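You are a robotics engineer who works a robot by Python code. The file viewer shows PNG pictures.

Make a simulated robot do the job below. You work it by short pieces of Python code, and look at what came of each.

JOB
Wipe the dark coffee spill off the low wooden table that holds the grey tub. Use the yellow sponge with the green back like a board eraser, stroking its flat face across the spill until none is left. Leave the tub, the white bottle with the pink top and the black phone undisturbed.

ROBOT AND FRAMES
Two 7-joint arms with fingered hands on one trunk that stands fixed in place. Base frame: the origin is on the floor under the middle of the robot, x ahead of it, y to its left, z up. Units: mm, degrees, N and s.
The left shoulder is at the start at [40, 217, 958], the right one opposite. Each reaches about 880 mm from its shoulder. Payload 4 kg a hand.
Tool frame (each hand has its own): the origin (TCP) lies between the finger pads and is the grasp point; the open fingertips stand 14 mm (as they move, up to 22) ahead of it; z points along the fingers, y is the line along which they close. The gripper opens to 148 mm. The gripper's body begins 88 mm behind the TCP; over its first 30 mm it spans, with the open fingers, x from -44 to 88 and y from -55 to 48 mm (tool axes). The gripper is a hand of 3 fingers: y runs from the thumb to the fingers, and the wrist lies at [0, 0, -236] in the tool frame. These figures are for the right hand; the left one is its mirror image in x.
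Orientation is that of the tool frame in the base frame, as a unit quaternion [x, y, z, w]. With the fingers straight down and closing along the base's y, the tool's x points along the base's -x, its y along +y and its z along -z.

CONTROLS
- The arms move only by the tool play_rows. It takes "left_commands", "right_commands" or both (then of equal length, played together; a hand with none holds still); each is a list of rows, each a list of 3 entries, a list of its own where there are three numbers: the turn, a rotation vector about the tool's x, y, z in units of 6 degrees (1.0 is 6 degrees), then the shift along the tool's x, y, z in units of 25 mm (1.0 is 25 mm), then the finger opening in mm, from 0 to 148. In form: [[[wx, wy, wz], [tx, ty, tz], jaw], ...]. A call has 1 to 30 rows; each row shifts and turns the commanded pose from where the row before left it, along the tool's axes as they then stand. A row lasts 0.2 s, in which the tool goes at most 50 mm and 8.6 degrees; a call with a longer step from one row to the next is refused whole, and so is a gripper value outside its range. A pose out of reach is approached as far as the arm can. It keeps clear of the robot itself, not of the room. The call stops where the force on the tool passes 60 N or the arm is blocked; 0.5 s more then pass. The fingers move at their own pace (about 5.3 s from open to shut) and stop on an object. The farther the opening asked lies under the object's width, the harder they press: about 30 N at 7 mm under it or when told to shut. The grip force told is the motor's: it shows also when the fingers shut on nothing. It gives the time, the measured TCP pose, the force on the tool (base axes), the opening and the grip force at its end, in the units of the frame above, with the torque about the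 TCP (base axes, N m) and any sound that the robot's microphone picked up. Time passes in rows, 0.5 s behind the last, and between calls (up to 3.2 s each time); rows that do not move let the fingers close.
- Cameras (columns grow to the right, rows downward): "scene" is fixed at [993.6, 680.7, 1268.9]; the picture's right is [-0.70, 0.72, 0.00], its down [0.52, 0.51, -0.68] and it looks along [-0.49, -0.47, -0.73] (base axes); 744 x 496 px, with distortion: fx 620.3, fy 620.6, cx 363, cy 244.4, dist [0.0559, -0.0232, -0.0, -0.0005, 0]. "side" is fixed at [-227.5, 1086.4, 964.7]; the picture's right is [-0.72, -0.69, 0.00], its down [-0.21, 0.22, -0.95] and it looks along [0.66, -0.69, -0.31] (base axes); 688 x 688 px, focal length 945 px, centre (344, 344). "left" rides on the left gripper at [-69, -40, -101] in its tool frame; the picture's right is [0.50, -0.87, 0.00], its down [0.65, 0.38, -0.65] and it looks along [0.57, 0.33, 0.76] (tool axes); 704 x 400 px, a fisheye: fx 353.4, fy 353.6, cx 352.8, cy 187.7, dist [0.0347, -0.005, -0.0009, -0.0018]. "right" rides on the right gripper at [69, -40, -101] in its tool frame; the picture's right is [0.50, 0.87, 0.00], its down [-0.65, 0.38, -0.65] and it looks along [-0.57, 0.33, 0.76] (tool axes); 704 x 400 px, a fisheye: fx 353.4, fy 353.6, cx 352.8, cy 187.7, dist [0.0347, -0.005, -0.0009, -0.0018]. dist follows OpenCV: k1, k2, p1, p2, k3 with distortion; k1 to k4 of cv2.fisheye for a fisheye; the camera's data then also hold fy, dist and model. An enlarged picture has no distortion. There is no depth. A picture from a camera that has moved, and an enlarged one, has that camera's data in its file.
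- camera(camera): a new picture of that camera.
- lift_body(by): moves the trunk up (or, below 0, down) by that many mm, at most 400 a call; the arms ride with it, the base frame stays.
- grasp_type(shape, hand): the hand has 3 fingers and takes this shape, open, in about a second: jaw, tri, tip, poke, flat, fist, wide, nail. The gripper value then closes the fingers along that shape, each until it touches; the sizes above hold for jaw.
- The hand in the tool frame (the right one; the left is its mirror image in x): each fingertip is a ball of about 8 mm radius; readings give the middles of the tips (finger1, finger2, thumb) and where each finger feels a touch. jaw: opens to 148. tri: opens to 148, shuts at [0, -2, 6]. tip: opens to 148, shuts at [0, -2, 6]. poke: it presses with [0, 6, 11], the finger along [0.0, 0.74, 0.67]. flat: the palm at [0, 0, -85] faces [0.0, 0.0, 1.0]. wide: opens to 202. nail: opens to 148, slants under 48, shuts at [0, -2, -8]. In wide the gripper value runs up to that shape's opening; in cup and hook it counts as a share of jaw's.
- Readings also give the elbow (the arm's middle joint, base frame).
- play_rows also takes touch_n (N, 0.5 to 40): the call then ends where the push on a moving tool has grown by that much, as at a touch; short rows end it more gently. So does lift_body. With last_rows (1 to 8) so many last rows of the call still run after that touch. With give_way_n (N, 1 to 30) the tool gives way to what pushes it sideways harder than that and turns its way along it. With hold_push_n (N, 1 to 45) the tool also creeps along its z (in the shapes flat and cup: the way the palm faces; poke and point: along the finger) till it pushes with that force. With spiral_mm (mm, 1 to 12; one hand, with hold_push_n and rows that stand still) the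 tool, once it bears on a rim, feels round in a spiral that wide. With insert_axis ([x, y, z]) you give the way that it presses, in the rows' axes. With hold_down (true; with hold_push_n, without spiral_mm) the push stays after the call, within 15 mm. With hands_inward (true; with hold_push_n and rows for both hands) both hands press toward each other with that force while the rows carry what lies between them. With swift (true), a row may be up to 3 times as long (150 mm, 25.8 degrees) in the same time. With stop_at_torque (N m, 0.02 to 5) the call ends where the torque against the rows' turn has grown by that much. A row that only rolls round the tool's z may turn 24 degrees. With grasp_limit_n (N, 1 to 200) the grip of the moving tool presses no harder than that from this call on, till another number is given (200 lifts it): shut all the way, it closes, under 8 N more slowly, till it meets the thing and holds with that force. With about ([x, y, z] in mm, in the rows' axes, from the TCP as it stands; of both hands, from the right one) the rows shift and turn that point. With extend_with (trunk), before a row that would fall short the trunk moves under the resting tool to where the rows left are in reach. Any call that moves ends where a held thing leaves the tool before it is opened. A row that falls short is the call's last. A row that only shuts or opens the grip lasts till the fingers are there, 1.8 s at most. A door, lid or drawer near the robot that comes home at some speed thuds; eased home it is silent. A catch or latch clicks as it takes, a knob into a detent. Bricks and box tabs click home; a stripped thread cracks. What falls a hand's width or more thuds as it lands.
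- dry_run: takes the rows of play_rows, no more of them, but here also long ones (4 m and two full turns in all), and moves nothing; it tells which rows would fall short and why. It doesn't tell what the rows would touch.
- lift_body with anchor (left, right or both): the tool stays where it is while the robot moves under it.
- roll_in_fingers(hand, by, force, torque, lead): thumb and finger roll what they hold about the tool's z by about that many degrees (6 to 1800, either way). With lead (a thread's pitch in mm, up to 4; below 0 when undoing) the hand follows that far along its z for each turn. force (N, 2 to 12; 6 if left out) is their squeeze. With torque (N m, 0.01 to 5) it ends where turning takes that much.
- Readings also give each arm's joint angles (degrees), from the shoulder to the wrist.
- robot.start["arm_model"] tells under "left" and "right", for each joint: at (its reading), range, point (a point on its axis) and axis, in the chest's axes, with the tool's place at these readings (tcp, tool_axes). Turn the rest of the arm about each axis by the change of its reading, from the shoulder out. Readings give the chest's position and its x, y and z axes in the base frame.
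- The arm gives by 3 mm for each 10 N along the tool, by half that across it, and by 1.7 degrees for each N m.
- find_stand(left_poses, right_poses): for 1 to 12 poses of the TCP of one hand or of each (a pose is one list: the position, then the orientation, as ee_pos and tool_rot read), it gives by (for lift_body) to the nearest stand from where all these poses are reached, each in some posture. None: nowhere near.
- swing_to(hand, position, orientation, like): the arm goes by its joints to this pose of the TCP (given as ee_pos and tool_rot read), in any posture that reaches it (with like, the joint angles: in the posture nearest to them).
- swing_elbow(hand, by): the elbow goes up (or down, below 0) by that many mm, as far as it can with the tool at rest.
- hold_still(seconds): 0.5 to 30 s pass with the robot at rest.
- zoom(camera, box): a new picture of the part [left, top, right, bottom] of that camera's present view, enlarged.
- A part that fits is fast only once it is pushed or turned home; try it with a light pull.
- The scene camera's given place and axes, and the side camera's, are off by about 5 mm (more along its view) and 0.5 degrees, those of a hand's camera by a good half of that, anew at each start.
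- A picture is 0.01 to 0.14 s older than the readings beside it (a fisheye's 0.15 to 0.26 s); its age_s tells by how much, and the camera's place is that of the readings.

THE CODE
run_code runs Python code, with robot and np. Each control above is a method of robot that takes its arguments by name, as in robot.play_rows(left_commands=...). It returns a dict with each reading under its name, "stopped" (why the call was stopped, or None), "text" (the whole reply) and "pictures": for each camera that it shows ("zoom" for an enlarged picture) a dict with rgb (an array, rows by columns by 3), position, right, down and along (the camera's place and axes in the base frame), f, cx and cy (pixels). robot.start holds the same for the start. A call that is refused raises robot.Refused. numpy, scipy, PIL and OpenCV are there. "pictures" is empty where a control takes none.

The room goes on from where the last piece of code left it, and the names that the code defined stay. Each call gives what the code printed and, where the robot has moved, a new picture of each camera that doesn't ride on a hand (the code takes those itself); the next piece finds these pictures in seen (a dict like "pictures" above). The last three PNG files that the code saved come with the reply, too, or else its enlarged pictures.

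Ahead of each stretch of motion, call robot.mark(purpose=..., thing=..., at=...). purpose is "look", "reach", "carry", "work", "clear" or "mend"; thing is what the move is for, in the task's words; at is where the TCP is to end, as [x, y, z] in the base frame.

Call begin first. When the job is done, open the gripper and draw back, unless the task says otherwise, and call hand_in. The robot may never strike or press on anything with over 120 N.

Request:
begin()

```text
The code runs in /workdir/runs/start0.
time_s: 0.0
left_ee_pos: [366.2, 451.8, 763.5]
left_tool_rot: [0.0, 1.0, 0.0, 0.0]
left_wrist_force: [1.1, -0.8, 0.6]
left_torque: [-0.02, 0.02, -0.02]
left_width: 147.7
left_grasp_force: 0.1
left_shape: jaw
left_fingertips: [[-70.9, 41.4, 6.6], [71.1, 41.2, 6.5], [0.3, -82.4, 6.2]]
left_joint angles: [60.0, 80.4, -46.9, 115.6, -136.4, 131.1, -104.2]
left_elbow: [121.8, 574.7, 932.3]
right_ee_pos: [520.6, 33.8, 746.8]
right_tool_rot: [0.001, 1.0, 0.0, -0.001]
right_wrist_force: [0.4, -0.1, -0.5]
right_torque: [0.0, 0.0, -0.02]
right_width: 148.0
right_grasp_force: 0.1
right_shape: jaw
right_fingertips: [[70.8, 41.3, 5.3], [-71.1, 42.2, 5.8], [-0.3, -81.2, 6.5]]
right_joint angles: [94.0, 5.9, -90.9, 78.5, -121.5, 109.8, 127.3]
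right_elbow: [410.3, -222.0, 982.6]
trunk travel left (down, up): [-128.0, 378.0]
chest position: [3.7, 2.0, 956.6]
chest axes: [[1.0, 0.0, -0.0041], [0.0, 1.0, -0.0022], [0.0041, 0.0022, 1.0]]
at 0 s; pictures: scene, side
```

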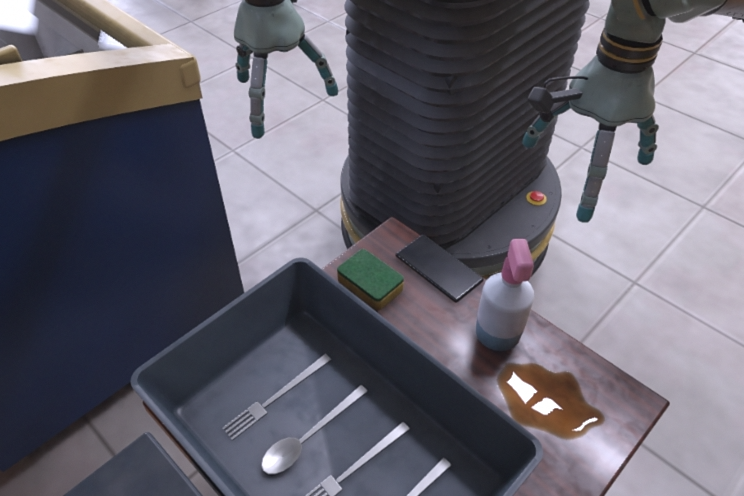

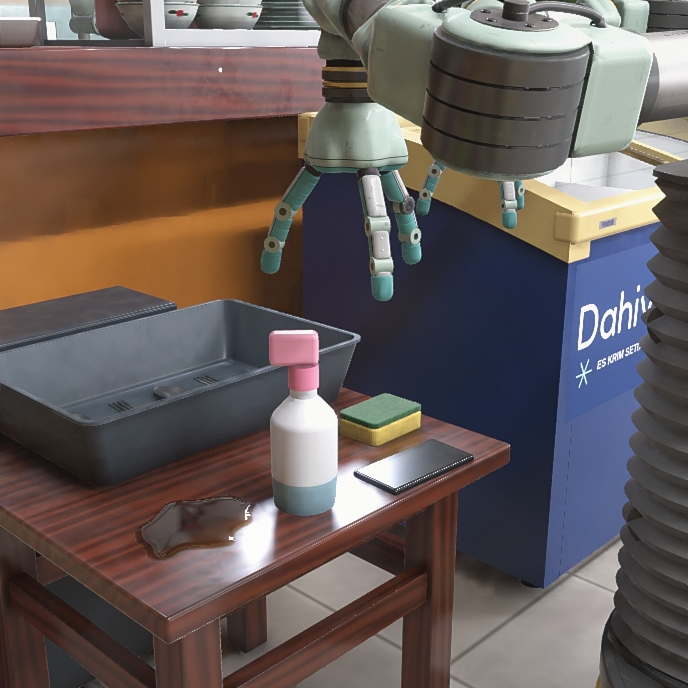

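```python
import numpy as np, cv2
from PIL import Image
print(robot.start.keys())
print(robot.start['arm_model'])
for k,v in robot.start['pictures'].items():
    print(k,{a:b for a,b in v.items() if a!='rgb'})
z1=robot.zoom(camera='scene',box=[310,200,490,320])['pictures']['zoom']
z2=robot.zoom(camera='side',box=[320,370,490,510])['pictures']['zoom']
for z in (z1,z2): print({a:b for a,b in z.items() if a!='rgb'}, z['rgb'].shape)
```

```text
dict_keys(['stopped', 'text', 'time_s', 'left_ee_pos', 'left_tool_rot', 'left_wrist_force', 'left_torque', 'left_width', 'left_grasp_force', 'left_shape', 'left_fingertips', 'left_joint angles', 'left_elbow', 'right_ee_pos', 'right_tool_rot', 'right_wrist_force', 'right_torque', 'right_width', 'right_grasp_force', 'right_shape', 'right_fingertips', 'right_joint angles', 'right_elbow', 'trunk travel left (down, up)', 'chest position', 'chest axes', 'pictures', 'arm_model'])
{'left': {'at': [60.02, 80.45, -46.93, 115.63, -136.4, 131.1, -104.22], 'range': [[-66.0, 170.0], [-23.0, 147.0], [-147.0, 147.0], [2.0, 144.0], [-164.0, 164.0], [-164.0, 164.0], [-172.0, 172.0]], 'point': [[36.1, 144.3, 1.3], [36.1, 214.5, 1.4], [51.9, 322.6, -7.4], [117.7, 571.1, -20.8], [205.9, 548.5, 2.0], [358.3, 447.2, 48.7], [358.7, 447.4, -6.3]], 'axis': [[0.0, -1.0, -0.0022], [0.4961, -0.0019, 0.8683], [-0.1441, -0.9863, 0.0802], [0.2223, -0.1112, -0.9686], [-0.807, 0.5365, -0.2468], [-0.2163, 0.8377, 0.5015], [-0.0073, -0.0035, 1.0]], 'slides': [False, False, False, False, False, False, False], 'tcp': [360.1, 448.0, -187.0], 'tool_axes': [[-1.0, 0.0001, -0.0073], [0.0001, 1.0, 0.0035], [0.0073, 0.0035, -1.0]]}, 'right': {'at': [94.03, 5.87, -90.93, 78.52, -121.52, 109.75, 127.3], 'range': [[-66.0, 170.0], [-23.0, 147.0], [-147.0, 147.0], [2.0, 144.0], [-164.0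, 164.0], [-164.0, 164.0], [-172.0, 172.0]], 'point': [[36.1, -148.5, 0.7], [36.1, -218.6, 0.5], [144.8, -229.8, 8.6], [401.5, -226.1, 27.2], [456.7, -150.3, 30.2], [513.1, 30.0, 31.8], [513.4, 30.2, -23.2]], 'axis': [[0.0, -1.0, -0.0022], [0.0743, 0.0022, -0.9972], [0.992, -0.1024, 0.0737], [-0.0727, 0.0139, 0.9973], [0.2985, 0.9544, 0.0084], [-0.5203, 0.6913, -0.5015], [0.0069, 0.0033, -1.0]], 'slides': [False, False, False, False, False, False, False], 'tcp': [514.7, 30.8, -203.9], 'tool_axes': [[-1.0, 0.0016, -0.0069], [0.0016, 1.0, 0.0033], [0.0069, 0.0033, -1.0]]}}
scene {'position': array([ 993.6,  680.7, 1268.9]), 'right': array([-0.6989,  0.7152,  0.    ]), 'down': array([ 0.5249,  0.513 , -0.6792]), 'along': array([-0.4858, -0.4747, -0.7339]), 'f': 620.3, 'cx': 363.0, 'cy': 244.4, 'fy': 620.6, 'dist': array([ 0.0559, -0.0232, -0.    , -0.0005,  0.    ]), 'model': 'radial', 'age_s': 0.046}
right {'position': array([453. ,  -5.9, 850.3]), 'right': array([-0.4977,  0.8673, -0.001 ]), 'down': array([0.6574, 0.378 , 0.6519]), 'along': array([ 0.5658,  0.3238, -0.7583]), 'f': 353.4, 'cx': 352.8, 'cy': 187.7, 'fy': 353.6, 'dist': array([ 0.0347, -0.005 , -0.0009, -0.0018]), 'model': 'fisheye', 'age_s': 0.2}
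left {'position': array([435.8, 412.1, 867.2]), 'right': array([-0.5   , -0.866 ,  0.0018]), 'down': array([-0.654 ,  0.379 ,  0.6548]), 'along': array([-0.5677,  0.3263, -0.7558]), 'f': 353.4, 'cx': 352.8, 'cy': 187.7, 'fy': 353.6, 'dist': array([ 0.0347, -0.005 , -0.0009, -0.0018]), 'model': 'fisheye', 'age_s': 0.195}
side {'position': array([-227.5, 1086.4,  964.7]), 'right': array([-0.721 , -0.6929,  0.    ]), 'down': array([-0.213 ,  0.2216, -0.9516]), 'along': array([ 0.6594, -0.6861, -0.3073]), 'f': 945.1, 'cx': 344.0, 'cy': 344.0, 'age_s': 0.022}
{'position': array([ 993.6,  680.7, 1268.9]), 'right': array([-0.6989,  0.7152,  0.    ]), 'down': array([ 0.5249,  0.513 , -0.6792]), 'along': array([-0.4858, -0.4747, -0.7339]), 'f': 2568.1, 'cx': 219.2, 'cy': 185.6, 'age_s': 0.046} (500, 744, 3)
{'position': array([-227.5, 1086.4,  964.7]), 'right': array([-0.721 , -0.6929,  0.    ]), 'down': array([-0.213 ,  0.2216, -0.9516]), 'along': array([ 0.6594, -0.6861, -0.3073]), 'f': 3825.0, 'cx': 97.1, 'cy': -44.5, 'age_s': 0.022} (688, 688, 3)
at 0 s; pictures: 002_zoom.png, 003_zoom.png
```

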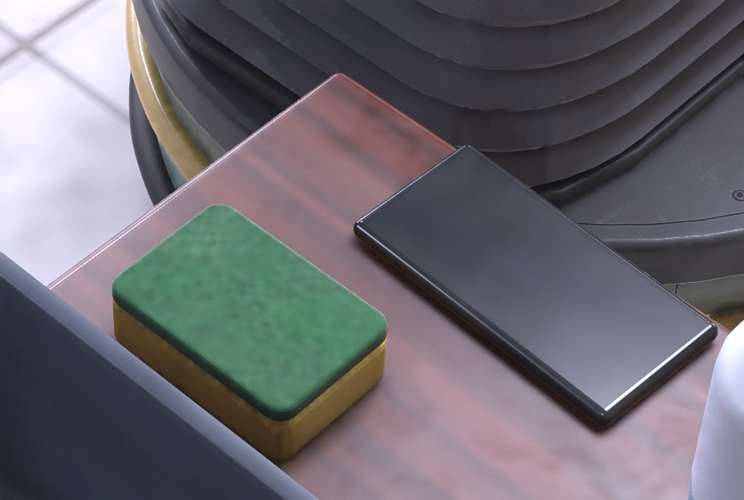

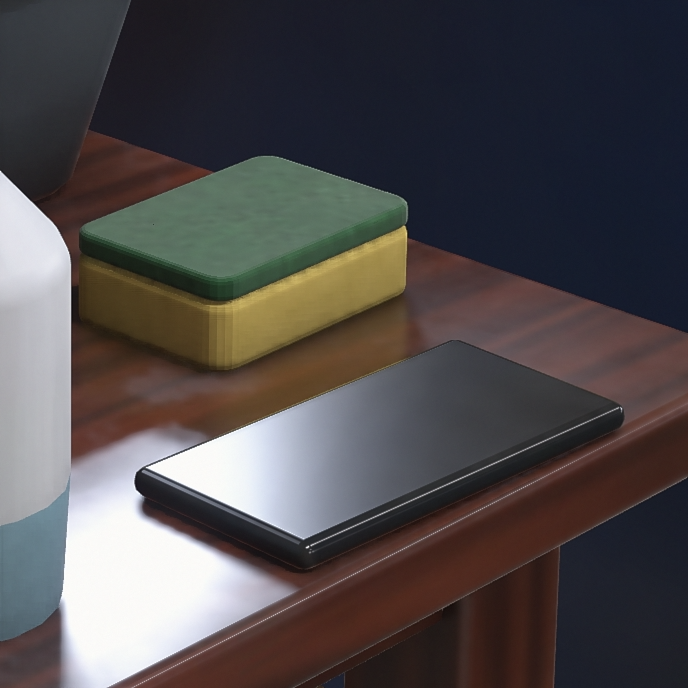

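```python
P0=robot.start['pictures']
Image.fromarray(np.vstack([P0['left']['rgb'],P0['right']['rgb']])).resize((1408,1600),Image.LANCZOS).save('hands.png')
z3=robot.zoom(camera='scene',box=[440,300,690,496])['pictures']['zoom']
z4=robot.zoom(camera='side',box=[70,380,350,660])['pictures']['zoom']
Image.fromarray(z3['rgb']).save('z3.png');Image.fromarray(z4['rgb']).save('z4.png')
```

```text
at 0 s; pictures: hands.png, z3.png, z4.png
```

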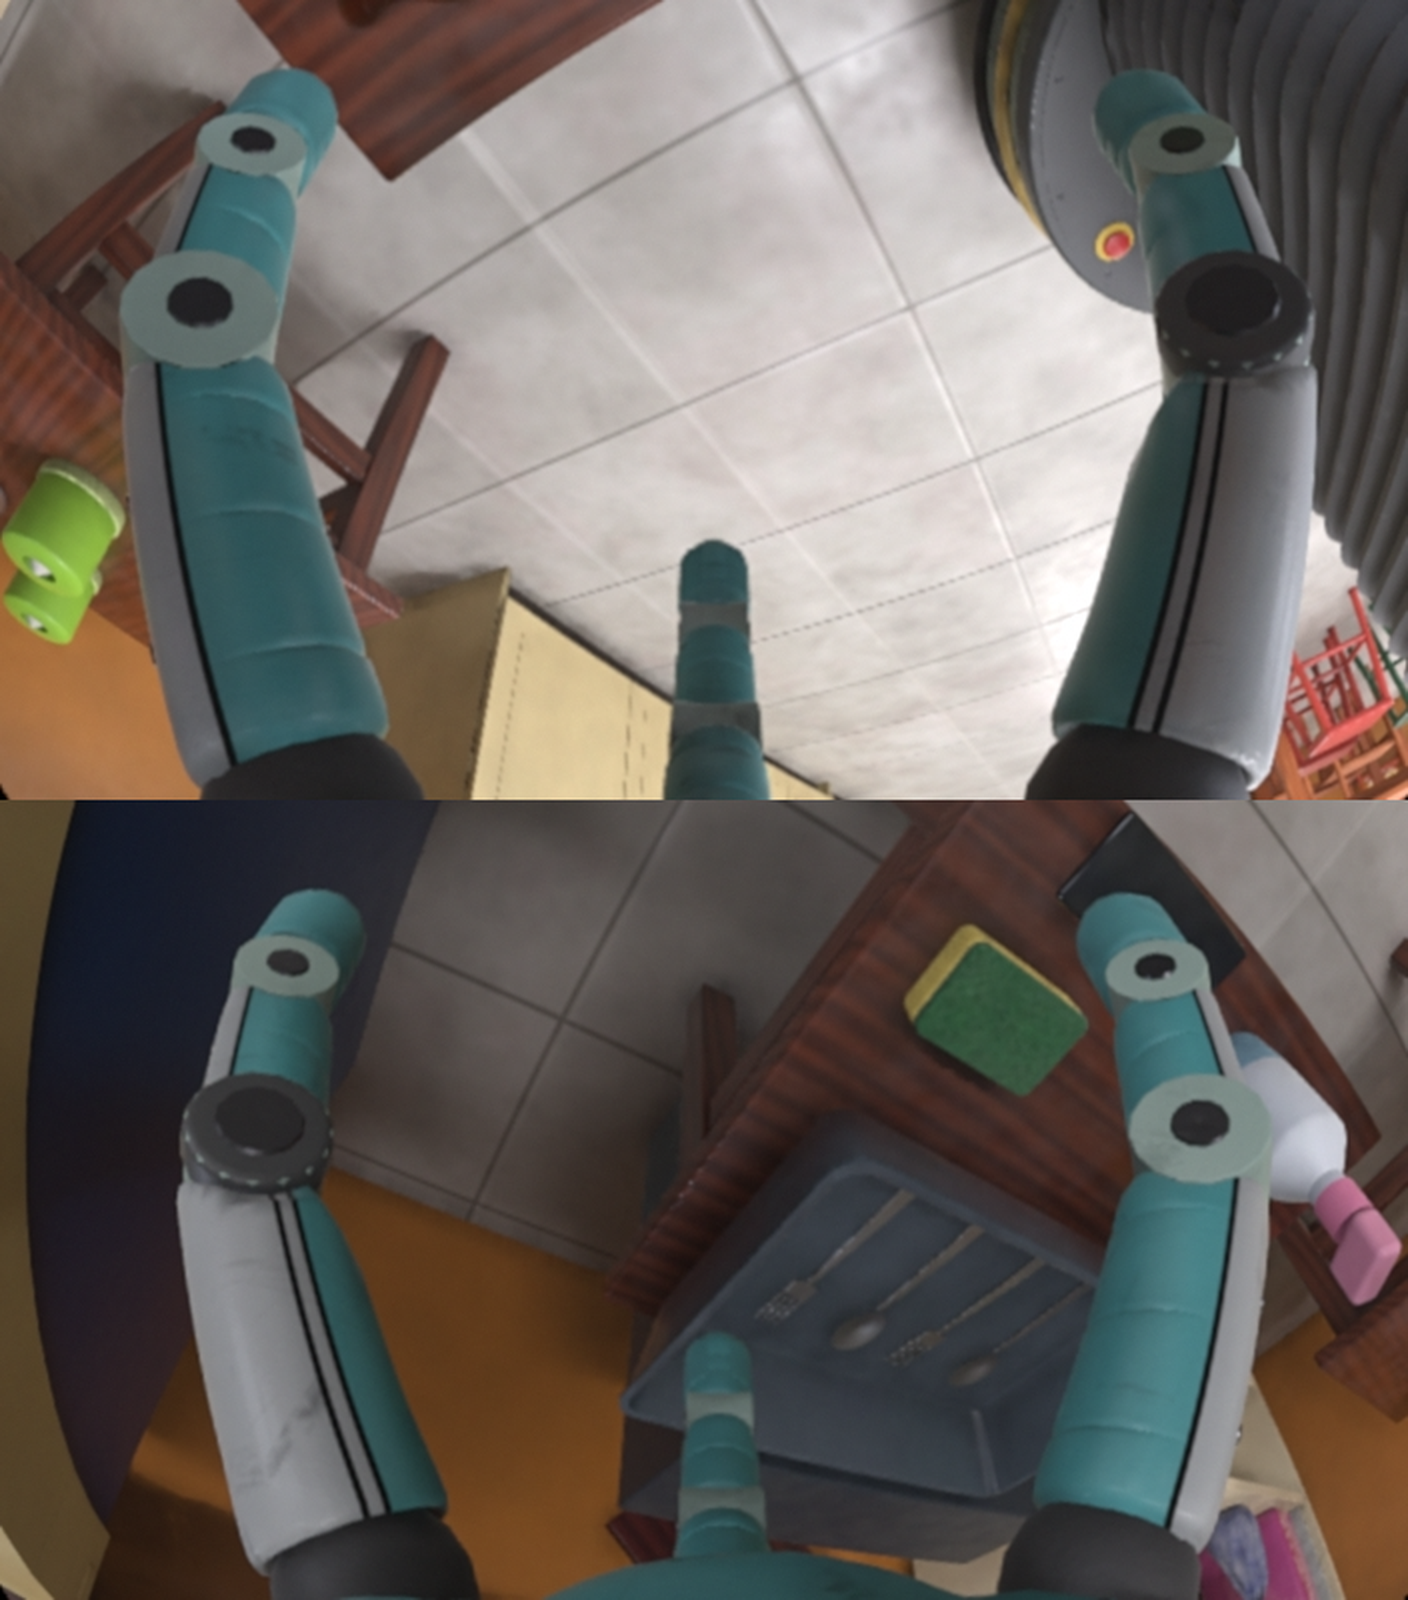

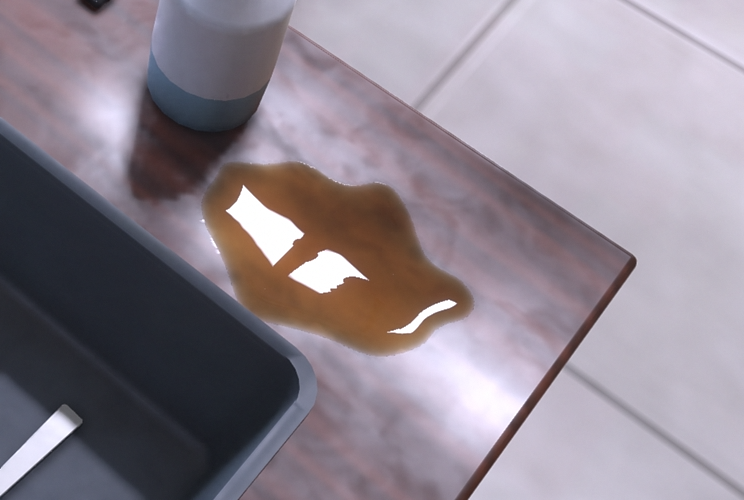

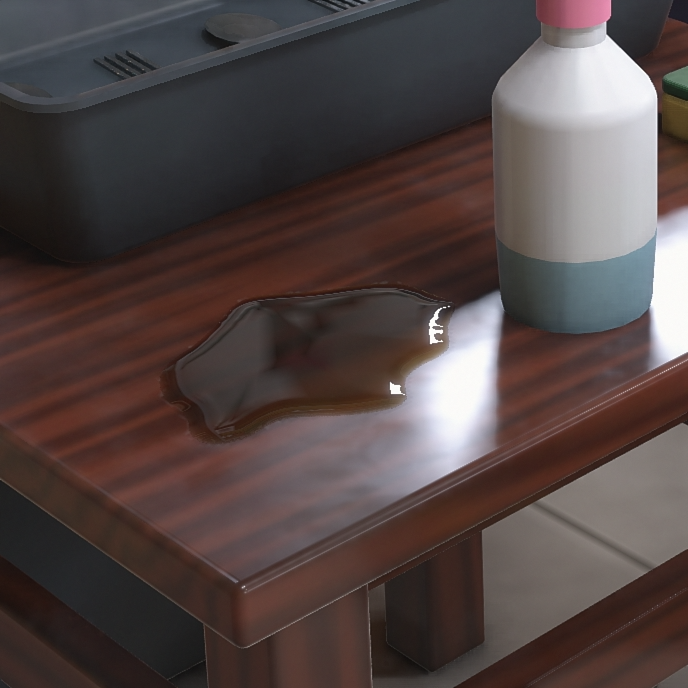

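```python
def Rm(c): return np.array([c['right'],c['down'],c['along']],float)
def Kof(c): return np.array([[c['f'],0,c['cx']],[0,c.get('fy',c['f']),c['cy']],[0,0,1.]])
def ray(c,u,v):
    p=np.array([[[u,v]]],float)
    m=c.get('model')
    if m=='fisheye': n=cv2.fisheye.undistortPoints(p,Kof(c),np.array(c['dist'],float))[0,0]
    elif m=='radial': n=cv2.undistortPoints(p,Kof(c),np.array(c['dist'],float))[0,0]
    else: n=np.array([(u-c['cx'])/c['f'],(v-c['cy'])/c['f']])
    d=Rm(c).T@np.array([n[0],n[1],1.]); return np.array(c['position'],float),d/np.linalg.norm(d)
def proj(c,P):
    P=np.atleast_2d(np.array(P,float)); X=(P-c['position'])@Rm(c).T
    m=c.get('model')
    if m=='fisheye': return cv2.fisheye.projectPoints(X[None],np.zeros(3),np.zeros(3),Kof(c),np.array(c['dist'],float))[0][0]
    if m=='radial': return cv2.projectPoints(X,np.zeros(3),np.zeros(3),Kof(c),np.array(c['dist'],float))[0][:,0]
    return X[:,:2]/X[:,2:]*c['f']+[c['cx'],c['cy']]
def tri(*obs):
    A=np.zeros((3,3));b=np.zeros(3);rs=[ray(*o) for o in obs]
    for o,d in rs:
        M=np.eye(3)-np.outer(d,d);A+=M;b+=M@o
    p=np.linalg.solve(A,b)
    return p.round(1),[round(np.linalg.norm(np.cross(p-o,d)),1) for o,d in rs]
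def onz(c,u,v,z):
    o,d=ray(c,u,v); return (o+d*(z-o[2])/d[2]).round(1)
sc,sd,rc,lc=P0['scene'],P0['side'],P0['right'],P0['left']
print('table corner near left',tri((z3,635,259),(z4,241,586),(lc,195,89)),tri((z3,635,259),(z4,241,586)))
print('table corner near right',tri((z1,339,72),(sd,510,444)))
print('phone',tri((z1,466,145),(z2,624,406)),tri((z1,355,224),(z2,454,340)),tri((z1,606,417),(z2,136,470)),tri((z1,718,326),(z2,306,543)))
print('sponge', tri((z1,219,201),(z2,415,201),(rc,487,468.5)),tri((z1,108,291),(z2,263,152),(rc,456,511)),tri((z1,281,417),(z2,72,230),(rc,512,548.5)),tri((z1,392,321),(z2,222,284),(rc,546,511)))
print('sponge', tri((z1,219,201),(z2,415,201)),tri((z1,108,291),(z2,263,152)),tri((z1,281,417),(z2,72,230)),tri((z1,392,321),(z2,222,284)))
print('tub', tri((sc,301,259),(sd,360,335)),tri((sc,542,447),(sd,88,425)))
print('bottle top', tri((sc,520,252),(sd,294,332)))
```

```text
table corner near left (array([384.2, 676.7, 474.7]), [np.float64(5.6), np.float64(3.1), np.float64(4.0)]) (array([383.6, 679.1, 477.3]), [np.float64(3.7), np.float64(3.7)])
table corner near right (array([381. , 154.9, 476.8]), [np.float64(3.3), np.float64(3.3)])
phone (array([382.6, 228.8, 485.3]), [np.float64(3.2), np.float64(3.2)]) (array([449.2, 226. , 485.8]), [np.float64(2.9), np.float64(2.9)]) (array([456.2, 362.2, 486.4]), [np.float64(2.9), np.float64(2.9)]) (array([389.7, 365.4, 487.2]), [np.float64(3.4), np.float64(3.4)])
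sponge (array([549.9, 222.9, 662.9]), [np.float64(63.8), np.float64(158.3), np.float64(192.0)]) (array([593.8, 223.7, 673.4]), [np.float64(75.3), np.float64(158.6), np.float64(201.3)]) (array([597.1, 296.5, 689.9]), [np.float64(85.3), np.float64(177.1), np.float64(227.7)]) (array([553.9, 299.1, 680.3]), [np.float64(73.3), np.float64(176.4), np.float64(216.4)])
sponge (array([494.2, 191.6, 509.5]), [np.float64(3.4), np.float64(3.4)]) (array([558.1, 193.6, 509.7]), [np.float64(3.9), np.float64(3.9)]) (array([556.7, 285.1, 509.7]), [np.float64(2.9), np.float64(2.9)]) (array([493.4, 284.1, 509.7]), [np.float64(2.5), np.float64(2.5)])
tub (array([616.5, 181.2, 574.7]), [np.float64(4.6), np.float64(4.6)]) (array([616.3, 603.7, 572.3]), [np.float64(0.9), np.float64(0.9)])
bottle top (array([463.4, 446.2, 672. ]), [np.float64(3.1), np.float64(3.1)])
at 0 s; pictures: none, as the robot has not moved
```

```python
print('sponge', tri((z1,219,201),(z2,415,201),(rc,487,68.5)),tri((z1,108,291),(z2,263,152),(rc,456,111)),tri((z1,281,417),(z2,72,230),(rc,512,148.5)),tri((z1,392,321),(z2,222,284),(rc,546,111)))
def topview(c,z,x0=340,x1=720,y0=120,y1=720,s=2):
    # picture: up = +x, left = +y
    ys=np.arange(y1,y0,-1/s); xs=np.arange(x1,x0,-1/s)
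    Y,X=np.meshgrid(ys,xs)
    uv=proj(c,np.stack([X.ravel(),Y.ravel(),np.full(X.size,z)],1)).astype(np.float32)
    im=cv2.remap(np.ascontiguousarray(c['rgb']),uv[:,0].reshape(X.shape),uv[:,1].reshape(X.shape),cv2.INTER_CUBIC)
    for x in range(int(np.ceil(x0/50)*50),x1,50):
        r=int((x1-x)*s); im[r,::4]=(0,255,255); cv2.putText(im,str(x),(2,r-2),0,0.45,(255,255,0),1)
    for y in range(int(np.ceil(y0/50)*50),y1,50):
        r=int((y1-y)*s); 
        if r<im.shape[1]: im[::4,r]=(0,255,255); cv2.putText(im,str(y),(r+2,12),0,0.45,(255,255,0),1)
    return im
Image.fromarray(topview(sc,477)).save('t1.png');Image.fromarray(topview(sd,477)).save('t2.png')
z5=robot.zoom(camera='right',box=[420,30,580,180])['pictures']['zoom']
Image.fromarray(z5['rgb']).save('z5.png')
```

```text
sponge (array([494.6, 186.7, 505.6]), [np.float64(5.5), np.float64(4.5), np.float64(4.3)]) (array([557. , 189.5, 505.8]), [np.float64(4.9), np.float64(5.5), np.float64(4.4)]) (array([556.2, 283. , 507.3]), [np.float64(3.4), np.float64(3.6), np.float64(2.5)]) (array([492.6, 282.1, 507.4]), [np.float64(3.0), np.float64(3.3), np.float64(2.6)])
at 0 s; pictures: t1.png, t2.png, z5.png
```

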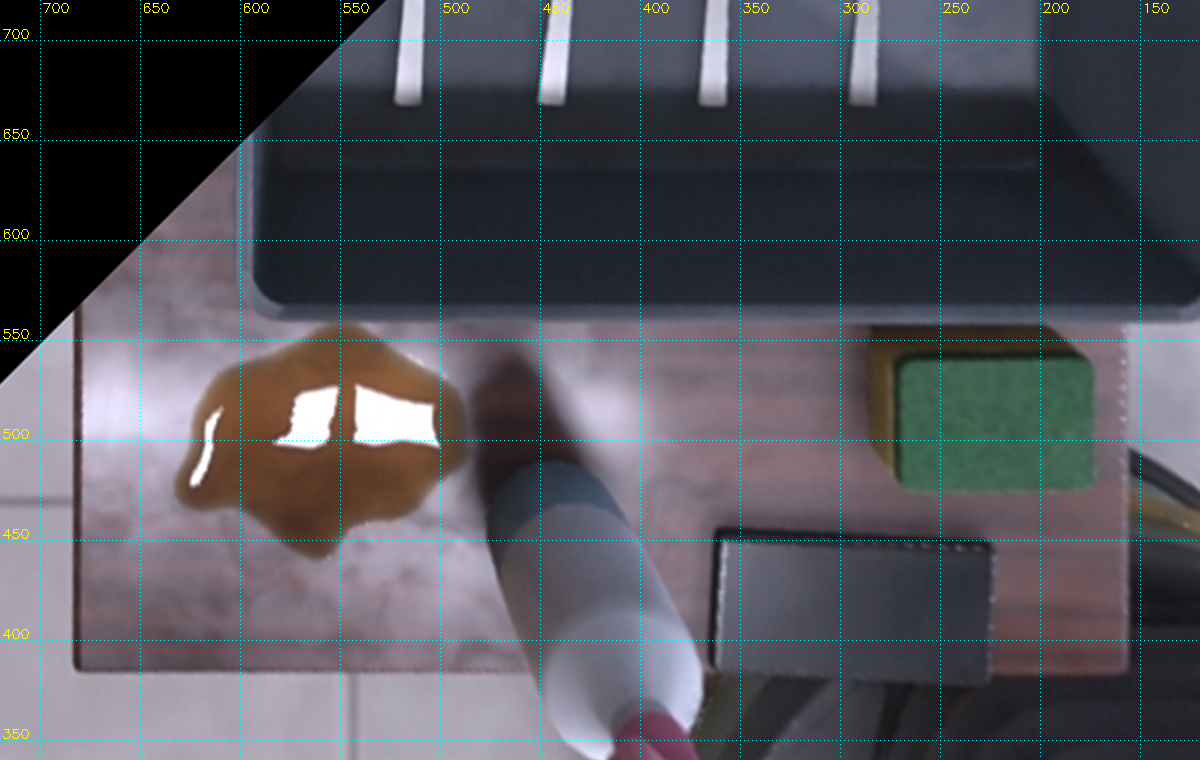

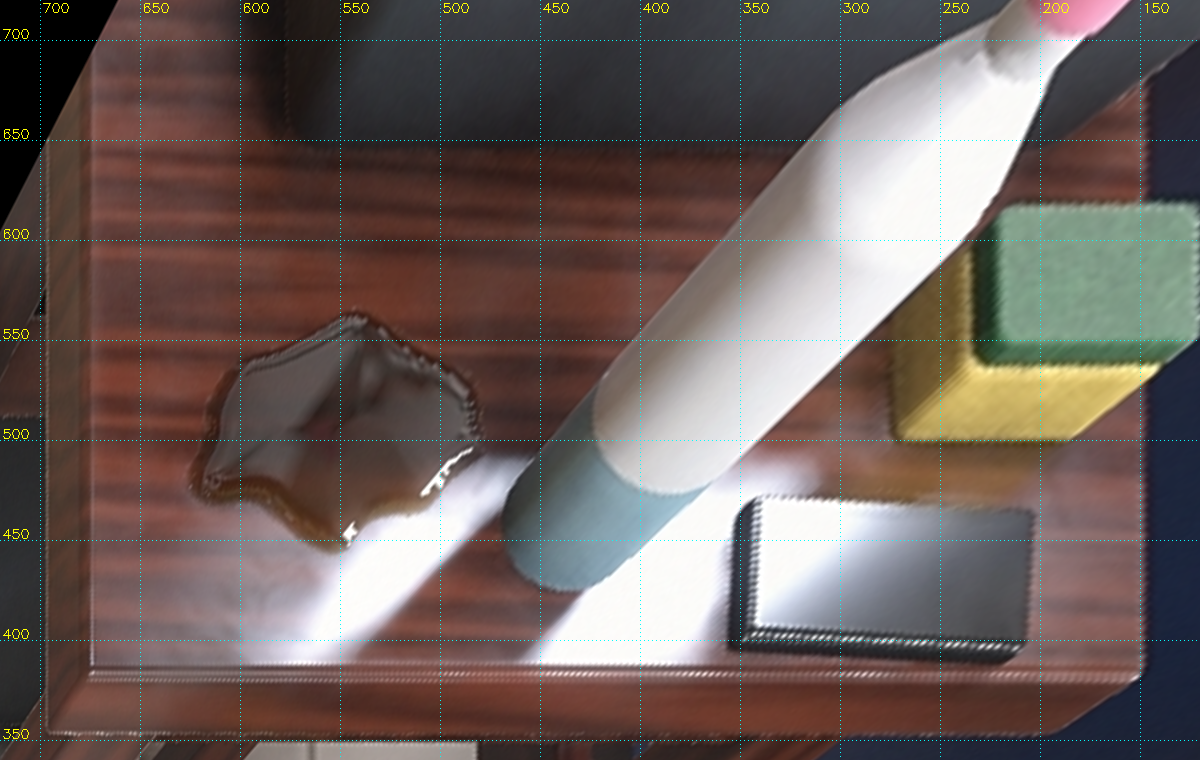

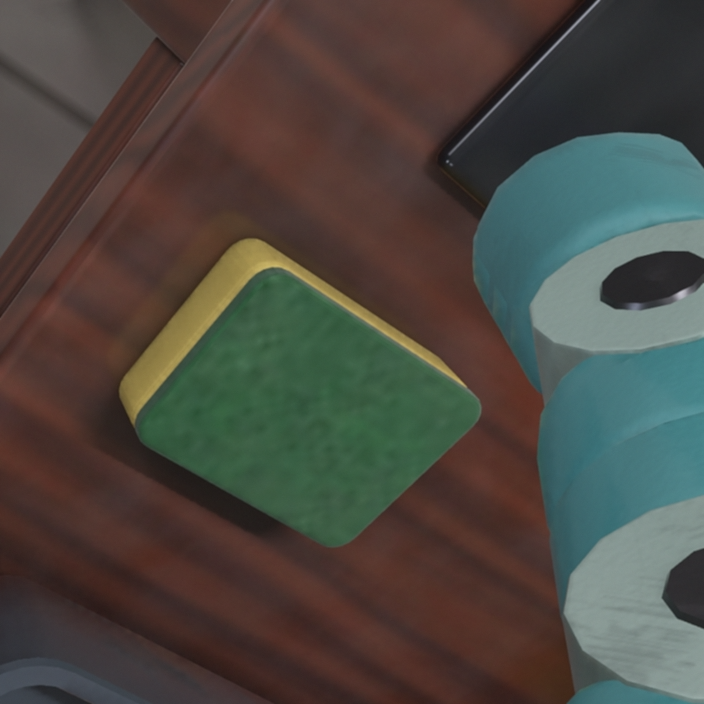

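```python
from scipy.spatial.transform import Rotation as Rot
R0=Rot.from_quat([0,1,0,0])
def Ryaw(a): return Rot.from_euler('z',a,degrees=True)*R0
print('freezer top corner',tri((sc,194,56),(sd,575,212)),'lower edge of the trim',tri((sc,200,98),(sd,570,262)))
print('freezer top edge', onz(sc,0,66,720), onz(sd,300,116,720), onz(sc,100,0,720))
for yaw in (0,180):
  q=list(Ryaw(yaw).as_quat())
  for p in ([525,245,498],[470,540,498],[530,540,498],[530,580,498],[530,600,498],[530,620,498],[530,640,498],[500,640,498],[500,660,498],[470,660,498],[470,690,498],[530,560,730]):
    r=robot.find_stand(left_poses=[p+q]); print(yaw,p,r['text'].replace('\n',' | '))
za=robot.zoom(camera='scene',box=[500,0,720,230])['pictures']['zoom']
zb=robot.zoom(camera='side',box=[230,0,630,400])['pictures']['zoom']
```

```text
freezer top corner (array([ 511.9, -189. ,  711.5]), [np.float64(2.5), np.float64(2.5)]) lower edge of the trim (array([ 516.8, -192.3,  631.2]), [np.float64(3.8), np.float64(3.8)])
freezer top edge [ 758.  -361.4  720. ] [ 2115.7 -1140.2   720. ] [ 529.8 -452.7  720. ]
0 [525, 245, 498] by: -100.0
0 [470, 540, 498] by: -100.0
0 [530, 540, 498] by: -100.0
0 [530, 580, 498] by: None
0 [530, 600, 498] by: None
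0 [530, 620, 498] by: None
0 [530, 640, 498] by: None
0 [500, 640, 498] by: None
0 [500, 660, 498] by: None
0 [470, 660, 498] by: None
0 [470, 690, 498] by: None
0 [530, 560, 730] by: 0.0
180 [525, 245, 498] by: -100.0
180 [470, 540, 498] by: -100.0
180 [530, 540, 498] by: -100.0
180 [530, 580, 498] by: None
180 [530, 600, 498] by: None
180 [530, 620, 498] by: None
180 [530, 640, 498] by: None
180 [500, 640, 498] by: None
180 [500, 660, 498] by: None
180 [470, 660, 498] by: None
180 [470, 690, 498] by: None
180 [530, 560, 730] by: 0.0
at 0 s; pictures: scene, side, 031_zoom.png, 032_zoom.png
```

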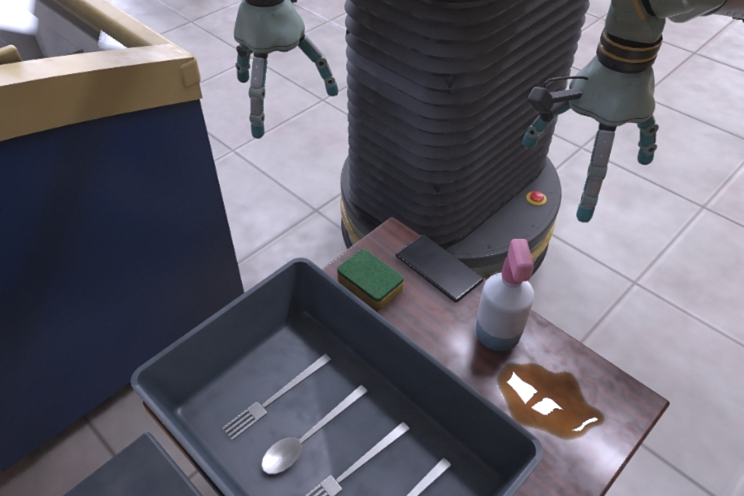

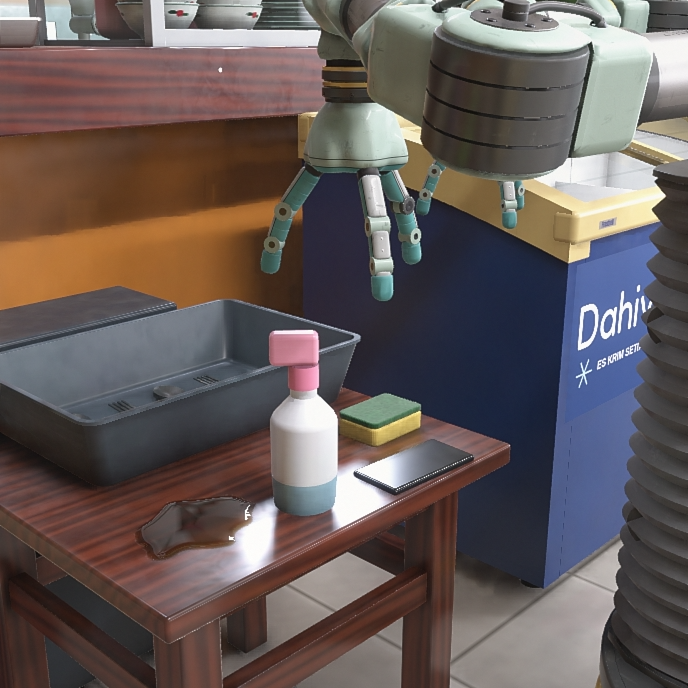

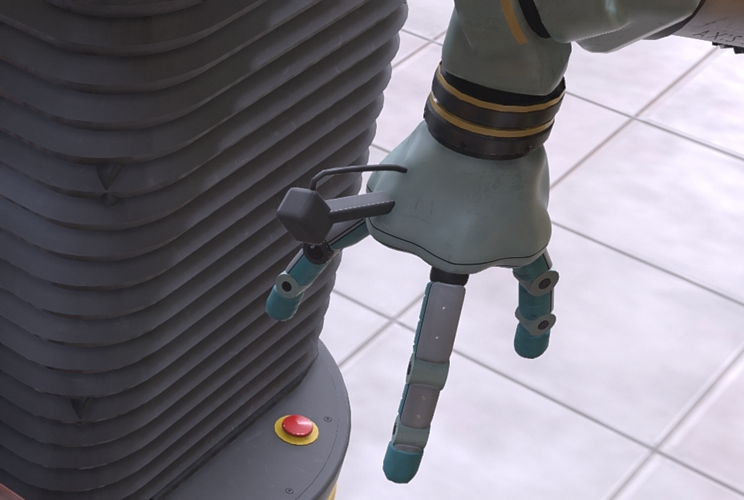

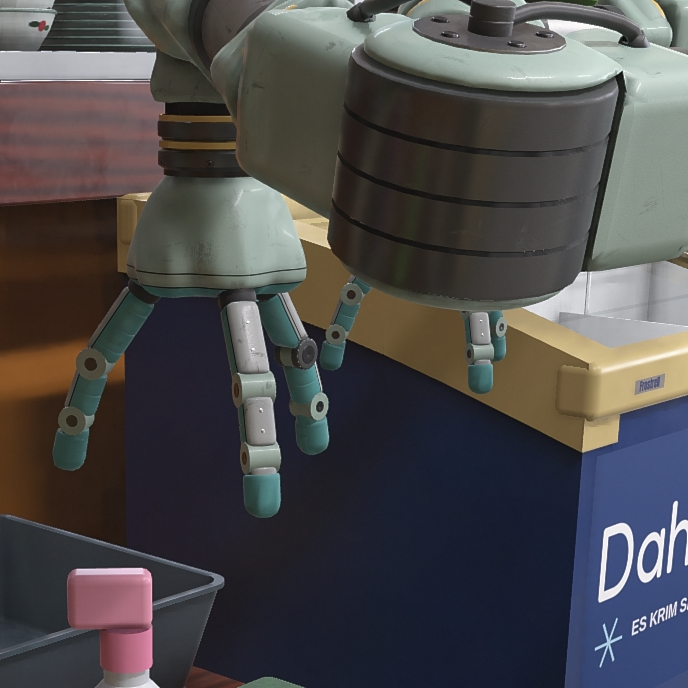

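```python
from scipy.optimize import least_squares, minimize
AM=robot.start['arm_model']['left']
CH=np.array(robot.start['chest position']); CA=np.array(robot.start['chest axes']).T
def fk(q,dz=0,allp=False):
    T=np.eye(4);pts=[]
    for i in range(7):
        a=np.array(AM['axis'][i]);a=a/np.linalg.norm(a);p=np.array(AM['point'][i])
        pts.append(T[:3,:3]@p+T[:3,3])
        R=Rot.from_rotvec(a*np.radians(q[i]-AM['at'][i])).as_matrix()
        M=np.eye(4);M[:3,:3]=R;M[:3,3]=p-R@p;T=T@M
    p=T[:3,:3]@np.array(AM['tcp'])+T[:3,3];R=T[:3,:3]@np.array(AM['tool_axes']).T
    o=CH+[0,0,dz]
    if allp: return np.array([CA@x+o for x in pts+[p]])
    return CA@p+o,CA@R
q0=np.array(AM['at']);print(fk(q0),fk(q0,allp=True).round())
lo,hi=np.array(AM['range']).T
def maxy(x,z,R,dz):
    def con(q):
        p,Rr=fk(q,dz); return np.r_[p[0]-x,p[2]-z,200*(Rot.from_matrix(Rr)*R.inv()).as_rotvec()]
    r=minimize(lambda q:-fk(q,dz)[0][1],np.array([70,60,-60,50,-130,100,-50.]),constraints={'type':'eq','fun':con},bounds=list(zip(lo,hi)),method='SLSQP',options={'maxiter':300})
    return round(-r.fun),r.x.round(),round(np.abs(con(r.x)).max(),1)
for dz in (-100,-128):
    for x in (470,500,530): print(dz,x,maxy(x,502,Ryaw(60),dz))
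for e in (2,10,20,30,40,50,60):
    q=q0.copy();q[3]=e;P=fk(q,allp=True);print(e,np.linalg.norm(P[5]-P[1]))
```

```text
(array([363.0333 , 449.5886 , 767.13799]), array([[-1.00002993e+00,  1.14350000e-04,  3.20000000e-03],
       [ 8.39400000e-05,  1.00000770e+00,  1.30000000e-03],
       [-3.20022000e-03,  1.29959000e-03, -1.00003763e+00]])) [[  40.  146.  957.]
 [  40.  217.  957.]
 [  56.  325.  948.]
 [ 121.  573.  934.]
 [ 210.  551.  957.]
 [ 362.  449. 1003.]
 [ 362.  449.  948.]
 [ 363.  450.  767.]]
-100 470 (683, array([  72.,   51.,  -68.,   11., -129.,   96., -100.]), np.float64(0.0))
-100 500 (654, array([  73.,   47.,  -69.,   11., -130.,   96.,  -97.]), np.float64(0.0))
-100 530 (620, array([  74.,   43.,  -69.,   11., -131.,   97.,  -93.]), np.float64(0.0))
-128 470 (690, array([  76.,   52.,  -70.,   11., -131.,  100., -102.]), np.float64(0.0))
-128 500 (661, array([  77.,   48.,  -70.,   11., -132.,  100.,  -99.]), np.float64(0.0))
-128 530 (627, array([  77.,   44.,  -71.,   11., -133.,  100.,  -95.]), np.float64(0.0))
2 644.0045784934802
10 645.8846350849727
20 643.8906091140963
30 637.0865463374507
40 625.5271516044077
50 609.3056780403094
60 588.5536982228296
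at 0 s; pictures: none, as the robot has not moved
```

```python
def rows_from(p,R,way):
    # way: list of (pos,Rot,jaw) -> rows, one for each entry
    out=[];p=np.array(p,float)
    for p2,R2,j in way:
        p2=np.array(p2,float)
        w=(R.inv()*R2).as_rotvec(degrees=True)/6; t=R.inv().apply(p2-p)/25
        out.append([w.tolist(),t.tolist(),float(j)]);p,R=p2,R2
    return out
pL=np.array(robot.start['left_ee_pos']);RL=Rot.from_quat(robot.start['left_tool_rot'])
D=120
way=[([450,350,760],Ryaw(90),120),([525,245,720],Ryaw(180),104),([525,245,500+D],Ryaw(180),104),([525,245,720+D],Ryaw(180),104),([530,540,720+D],Ryaw(180),104),([530,540,500+D],Ryaw(180),104)]+[([530,y,500+D],Ryaw(180),104) for y in range(550,650,10)]
r=robot.dry_run(left_commands=rows_from(pL,RL,way));print(r['text']);print(r.keys())
```

```text
left hand would fall short: row 16 (row 16: the arm is stretched; short by 11.0 mm and 0.0 degrees; the last pose is in reach with the trunk moved by -50.0 mm; with extend_with the robot looks for a place from which the rows are in reach)
left fingertips at the last pose, as now bent (base frame): [[458.0, 598.0, 616.0], [600.0, 598.0, 616.0], [529.0, 721.0, 616.0]]
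dict_keys(['stopped', 'text', 'left hand would fall short', 'left fingertips at the last pose, as now bent (base frame)', 'pictures'])
at 0 s; pictures: scene, side
```

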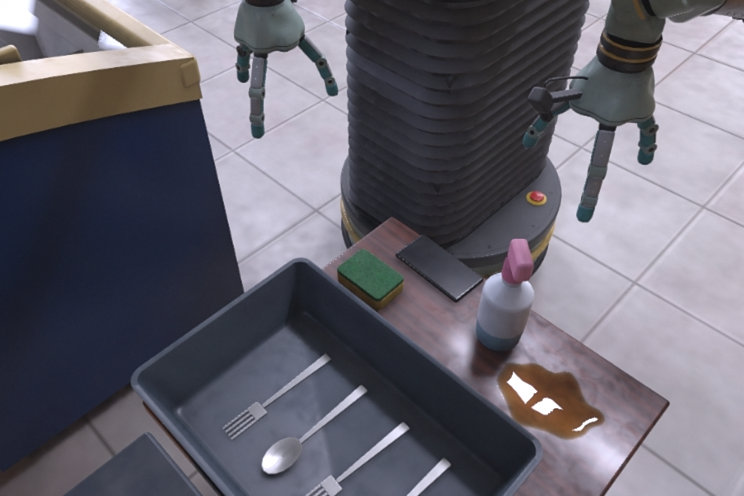

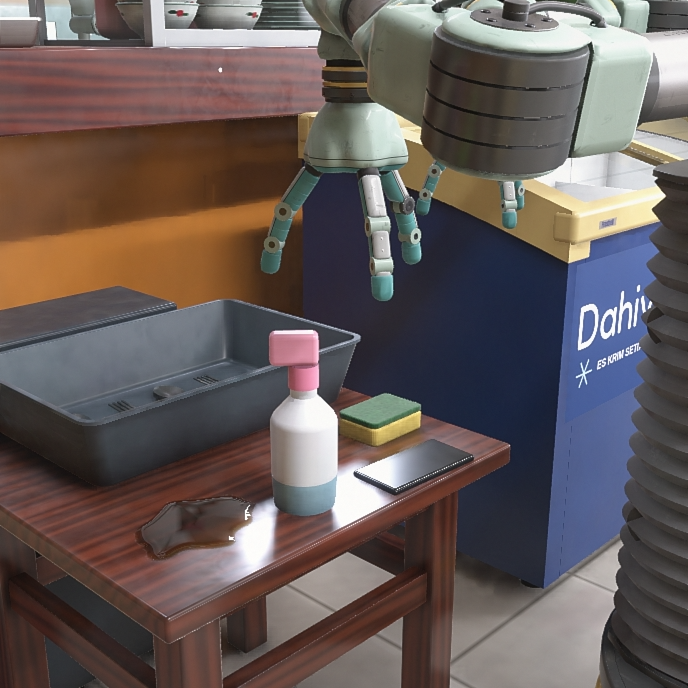

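```python
def prof(n,ramp=4):
    v=np.minimum(1,np.minimum(np.arange(1,n+1),np.arange(n,0,-1))/ramp); return np.cumsum(v)/v.sum()
def show(r,keys=('stopped','time_s','left_ee_pos','left_tool_rot','left_wrist_force','left_torque','left_width','left_grasp_force','left_fingertips','left_joint angles','left_elbow','chest position')):
    print('\n'.join(l for l in r['text'].split('\n') if not l.startswith('right_') and not l.startswith('chest axes')))
def pose(r): return np.array(r['left_ee_pos'],float),Rot.from_quat(r['left_tool_rot'])
tgt=np.array([525,245,745.])
way=[(pL+(tgt-pL)*np.array([s,s,s**3]),Ryaw(180*s),148-40*s) for s in prof(24,3)]
robot.mark(purpose='reach',thing='yellow sponge with the green back',at=[525,245,500])
r=robot.play_rows(left_commands=rows_from(pL,RL,way));show(r)
print(fk(np.array(r['left_joint angles']),r['chest position'][2]-CH[2],True).round())
if r['stopped'] is None and r['left_elbow'][2]>900:
    r=robot.lift_body(by=-120);print(r['text'])
```

```text
time_s: 6.0
left_ee_pos: [523.2, 244.0, 746.9]
left_tool_rot: [1.0, 0.001, -0.001, 0.0]
left_wrist_force: [-0.5, 0.4, -0.3]
left_torque: [0.01, 0.02, -0.02]
left_width: 109.1
left_grasp_force: 0.0
left_shape: jaw
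left_fingertips: [[-54.7, 31.5, 6.2], [53.5, 32.1, 6.5], [-0.4, -63.1, 6.4]]
left_joint angles: [82.1, 41.9, -72.1, 95.7, -141.5, 129.4, 95.9]
left_elbow: [330.5, 438.8, 927.5]
left joints allow a turn about the tool's z of: [280.0, -90.0]
trunk travel left (down, up): [-128.0, 378.0]
chest position: [3.8, 1.7, 956.7]
[[ 40. 146. 958.]
 [ 40. 217. 957.]
 [121. 290. 946.]
 [329. 439. 927.]
 [406. 388. 944.]
 [519. 243. 987.]
 [519. 243. 932.]
 [519. 243. 751.]]
time_s: 8.2
left_ee_pos: [523.4, 242.7, 628.6]
left_tool_rot: [1.0, 0.001, -0.001, 0.0]
left_wrist_force: [-0.4, 0.1, -0.5]
left_torque: [-0.02, 0.01, -0.04]
left_width: 109.1
left_grasp_force: 0.0
left_shape: jaw
left_fingertips: [[-54.7, 31.5, 6.2], [53.5, 32.1, 6.5], [-0.4, -63.1, 6.4]]
left_joint angles: [81.4, 41.8, -71.5, 95.6, -142.3, 129.7, 95.5]
left_elbow: [331.7, 438.5, 804.9]
right_ee_pos: [520.9, 33.2, 630.3]
right_tool_rot: [0.001, 1.0, 0.0, -0.001]
right_wrist_force: [0.7, -1.0, 0.6]
right_torque: [0.01, -0.01, -0.03]
right_width: 148.0
right_grasp_force: 0.0
right_shape: jaw
right_fingertips: [[70.8, 41.3, 5.3], [-71.1, 42.2, 5.8], [-0.3, -81.2, 6.5]]
right_joint angles: [93.8, 5.7, -90.8, 78.3, -121.9, 110.0, 127.2]
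right_elbow: [406.6, -224.7, 865.7]
trunk travel left (down, up): [-8.0, 498.0]
chest position: [3.8, 0.9, 840.3]
chest axes: [[1.0, 0.0, -0.005], [0.0, 1.0, -0.0013], [0.005, 0.0013, 1.0]]
at 8 s; pictures: scene, side
```

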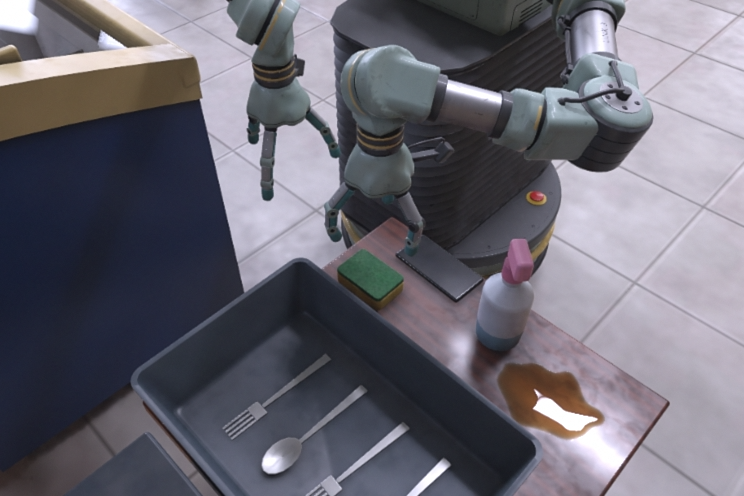

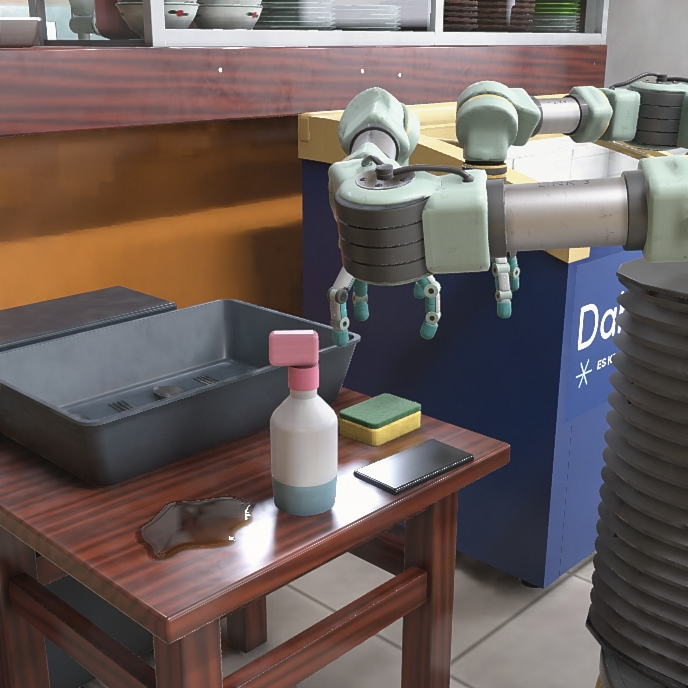

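```python
rH=r
l1=robot.camera(camera='left')['pictures']['left']
print({a:b for a,b in l1.items() if a!='rgb'})
Image.fromarray(l1['rgb']).resize((1408,800),Image.LANCZOS).save('l1.png')
uv=proj(l1,[525,237,500])[0];print(uv)
z6=robot.zoom(camera='left',box=[int(uv[0]-110),0,int(uv[0]+110),200])['pictures']['zoom']
Image.fromarray(z6['rgb']).save('z6.png');print({a:b for a,b in z6.items() if a!='rgb'},z6['rgb'].shape)
sc1,sd1=seen['scene'],seen['side']
```

```text
{'position': array([456.2, 284.3, 729.8]), 'right': array([ 0.4982,  0.8671, -0.    ]), 'down': array([ 0.6564, -0.3772,  0.6534]), 'along': array([ 0.5666, -0.3256, -0.757 ]), 'f': 353.4, 'cx': 352.8, 'cy': 187.7, 'fy': 353.6, 'dist': array([ 0.0347, -0.005 , -0.0009, -0.0018]), 'model': 'fisheye', 'age_s': 0.204}
[342.79573878  58.22509564]
{'position': array([456.2, 284.3, 729.8]), 'right': array([ 0.4982,  0.8671, -0.    ]), 'down': array([ 0.6564, -0.3772,  0.6534]), 'along': array([ 0.5666, -0.3256, -0.757 ]), 'f': 999.2, 'cx': 388.7, 'cy': 635.8, 'age_s': 0.204} (704, 704, 3)
at 8 s; pictures: l1.png, z6.png
```

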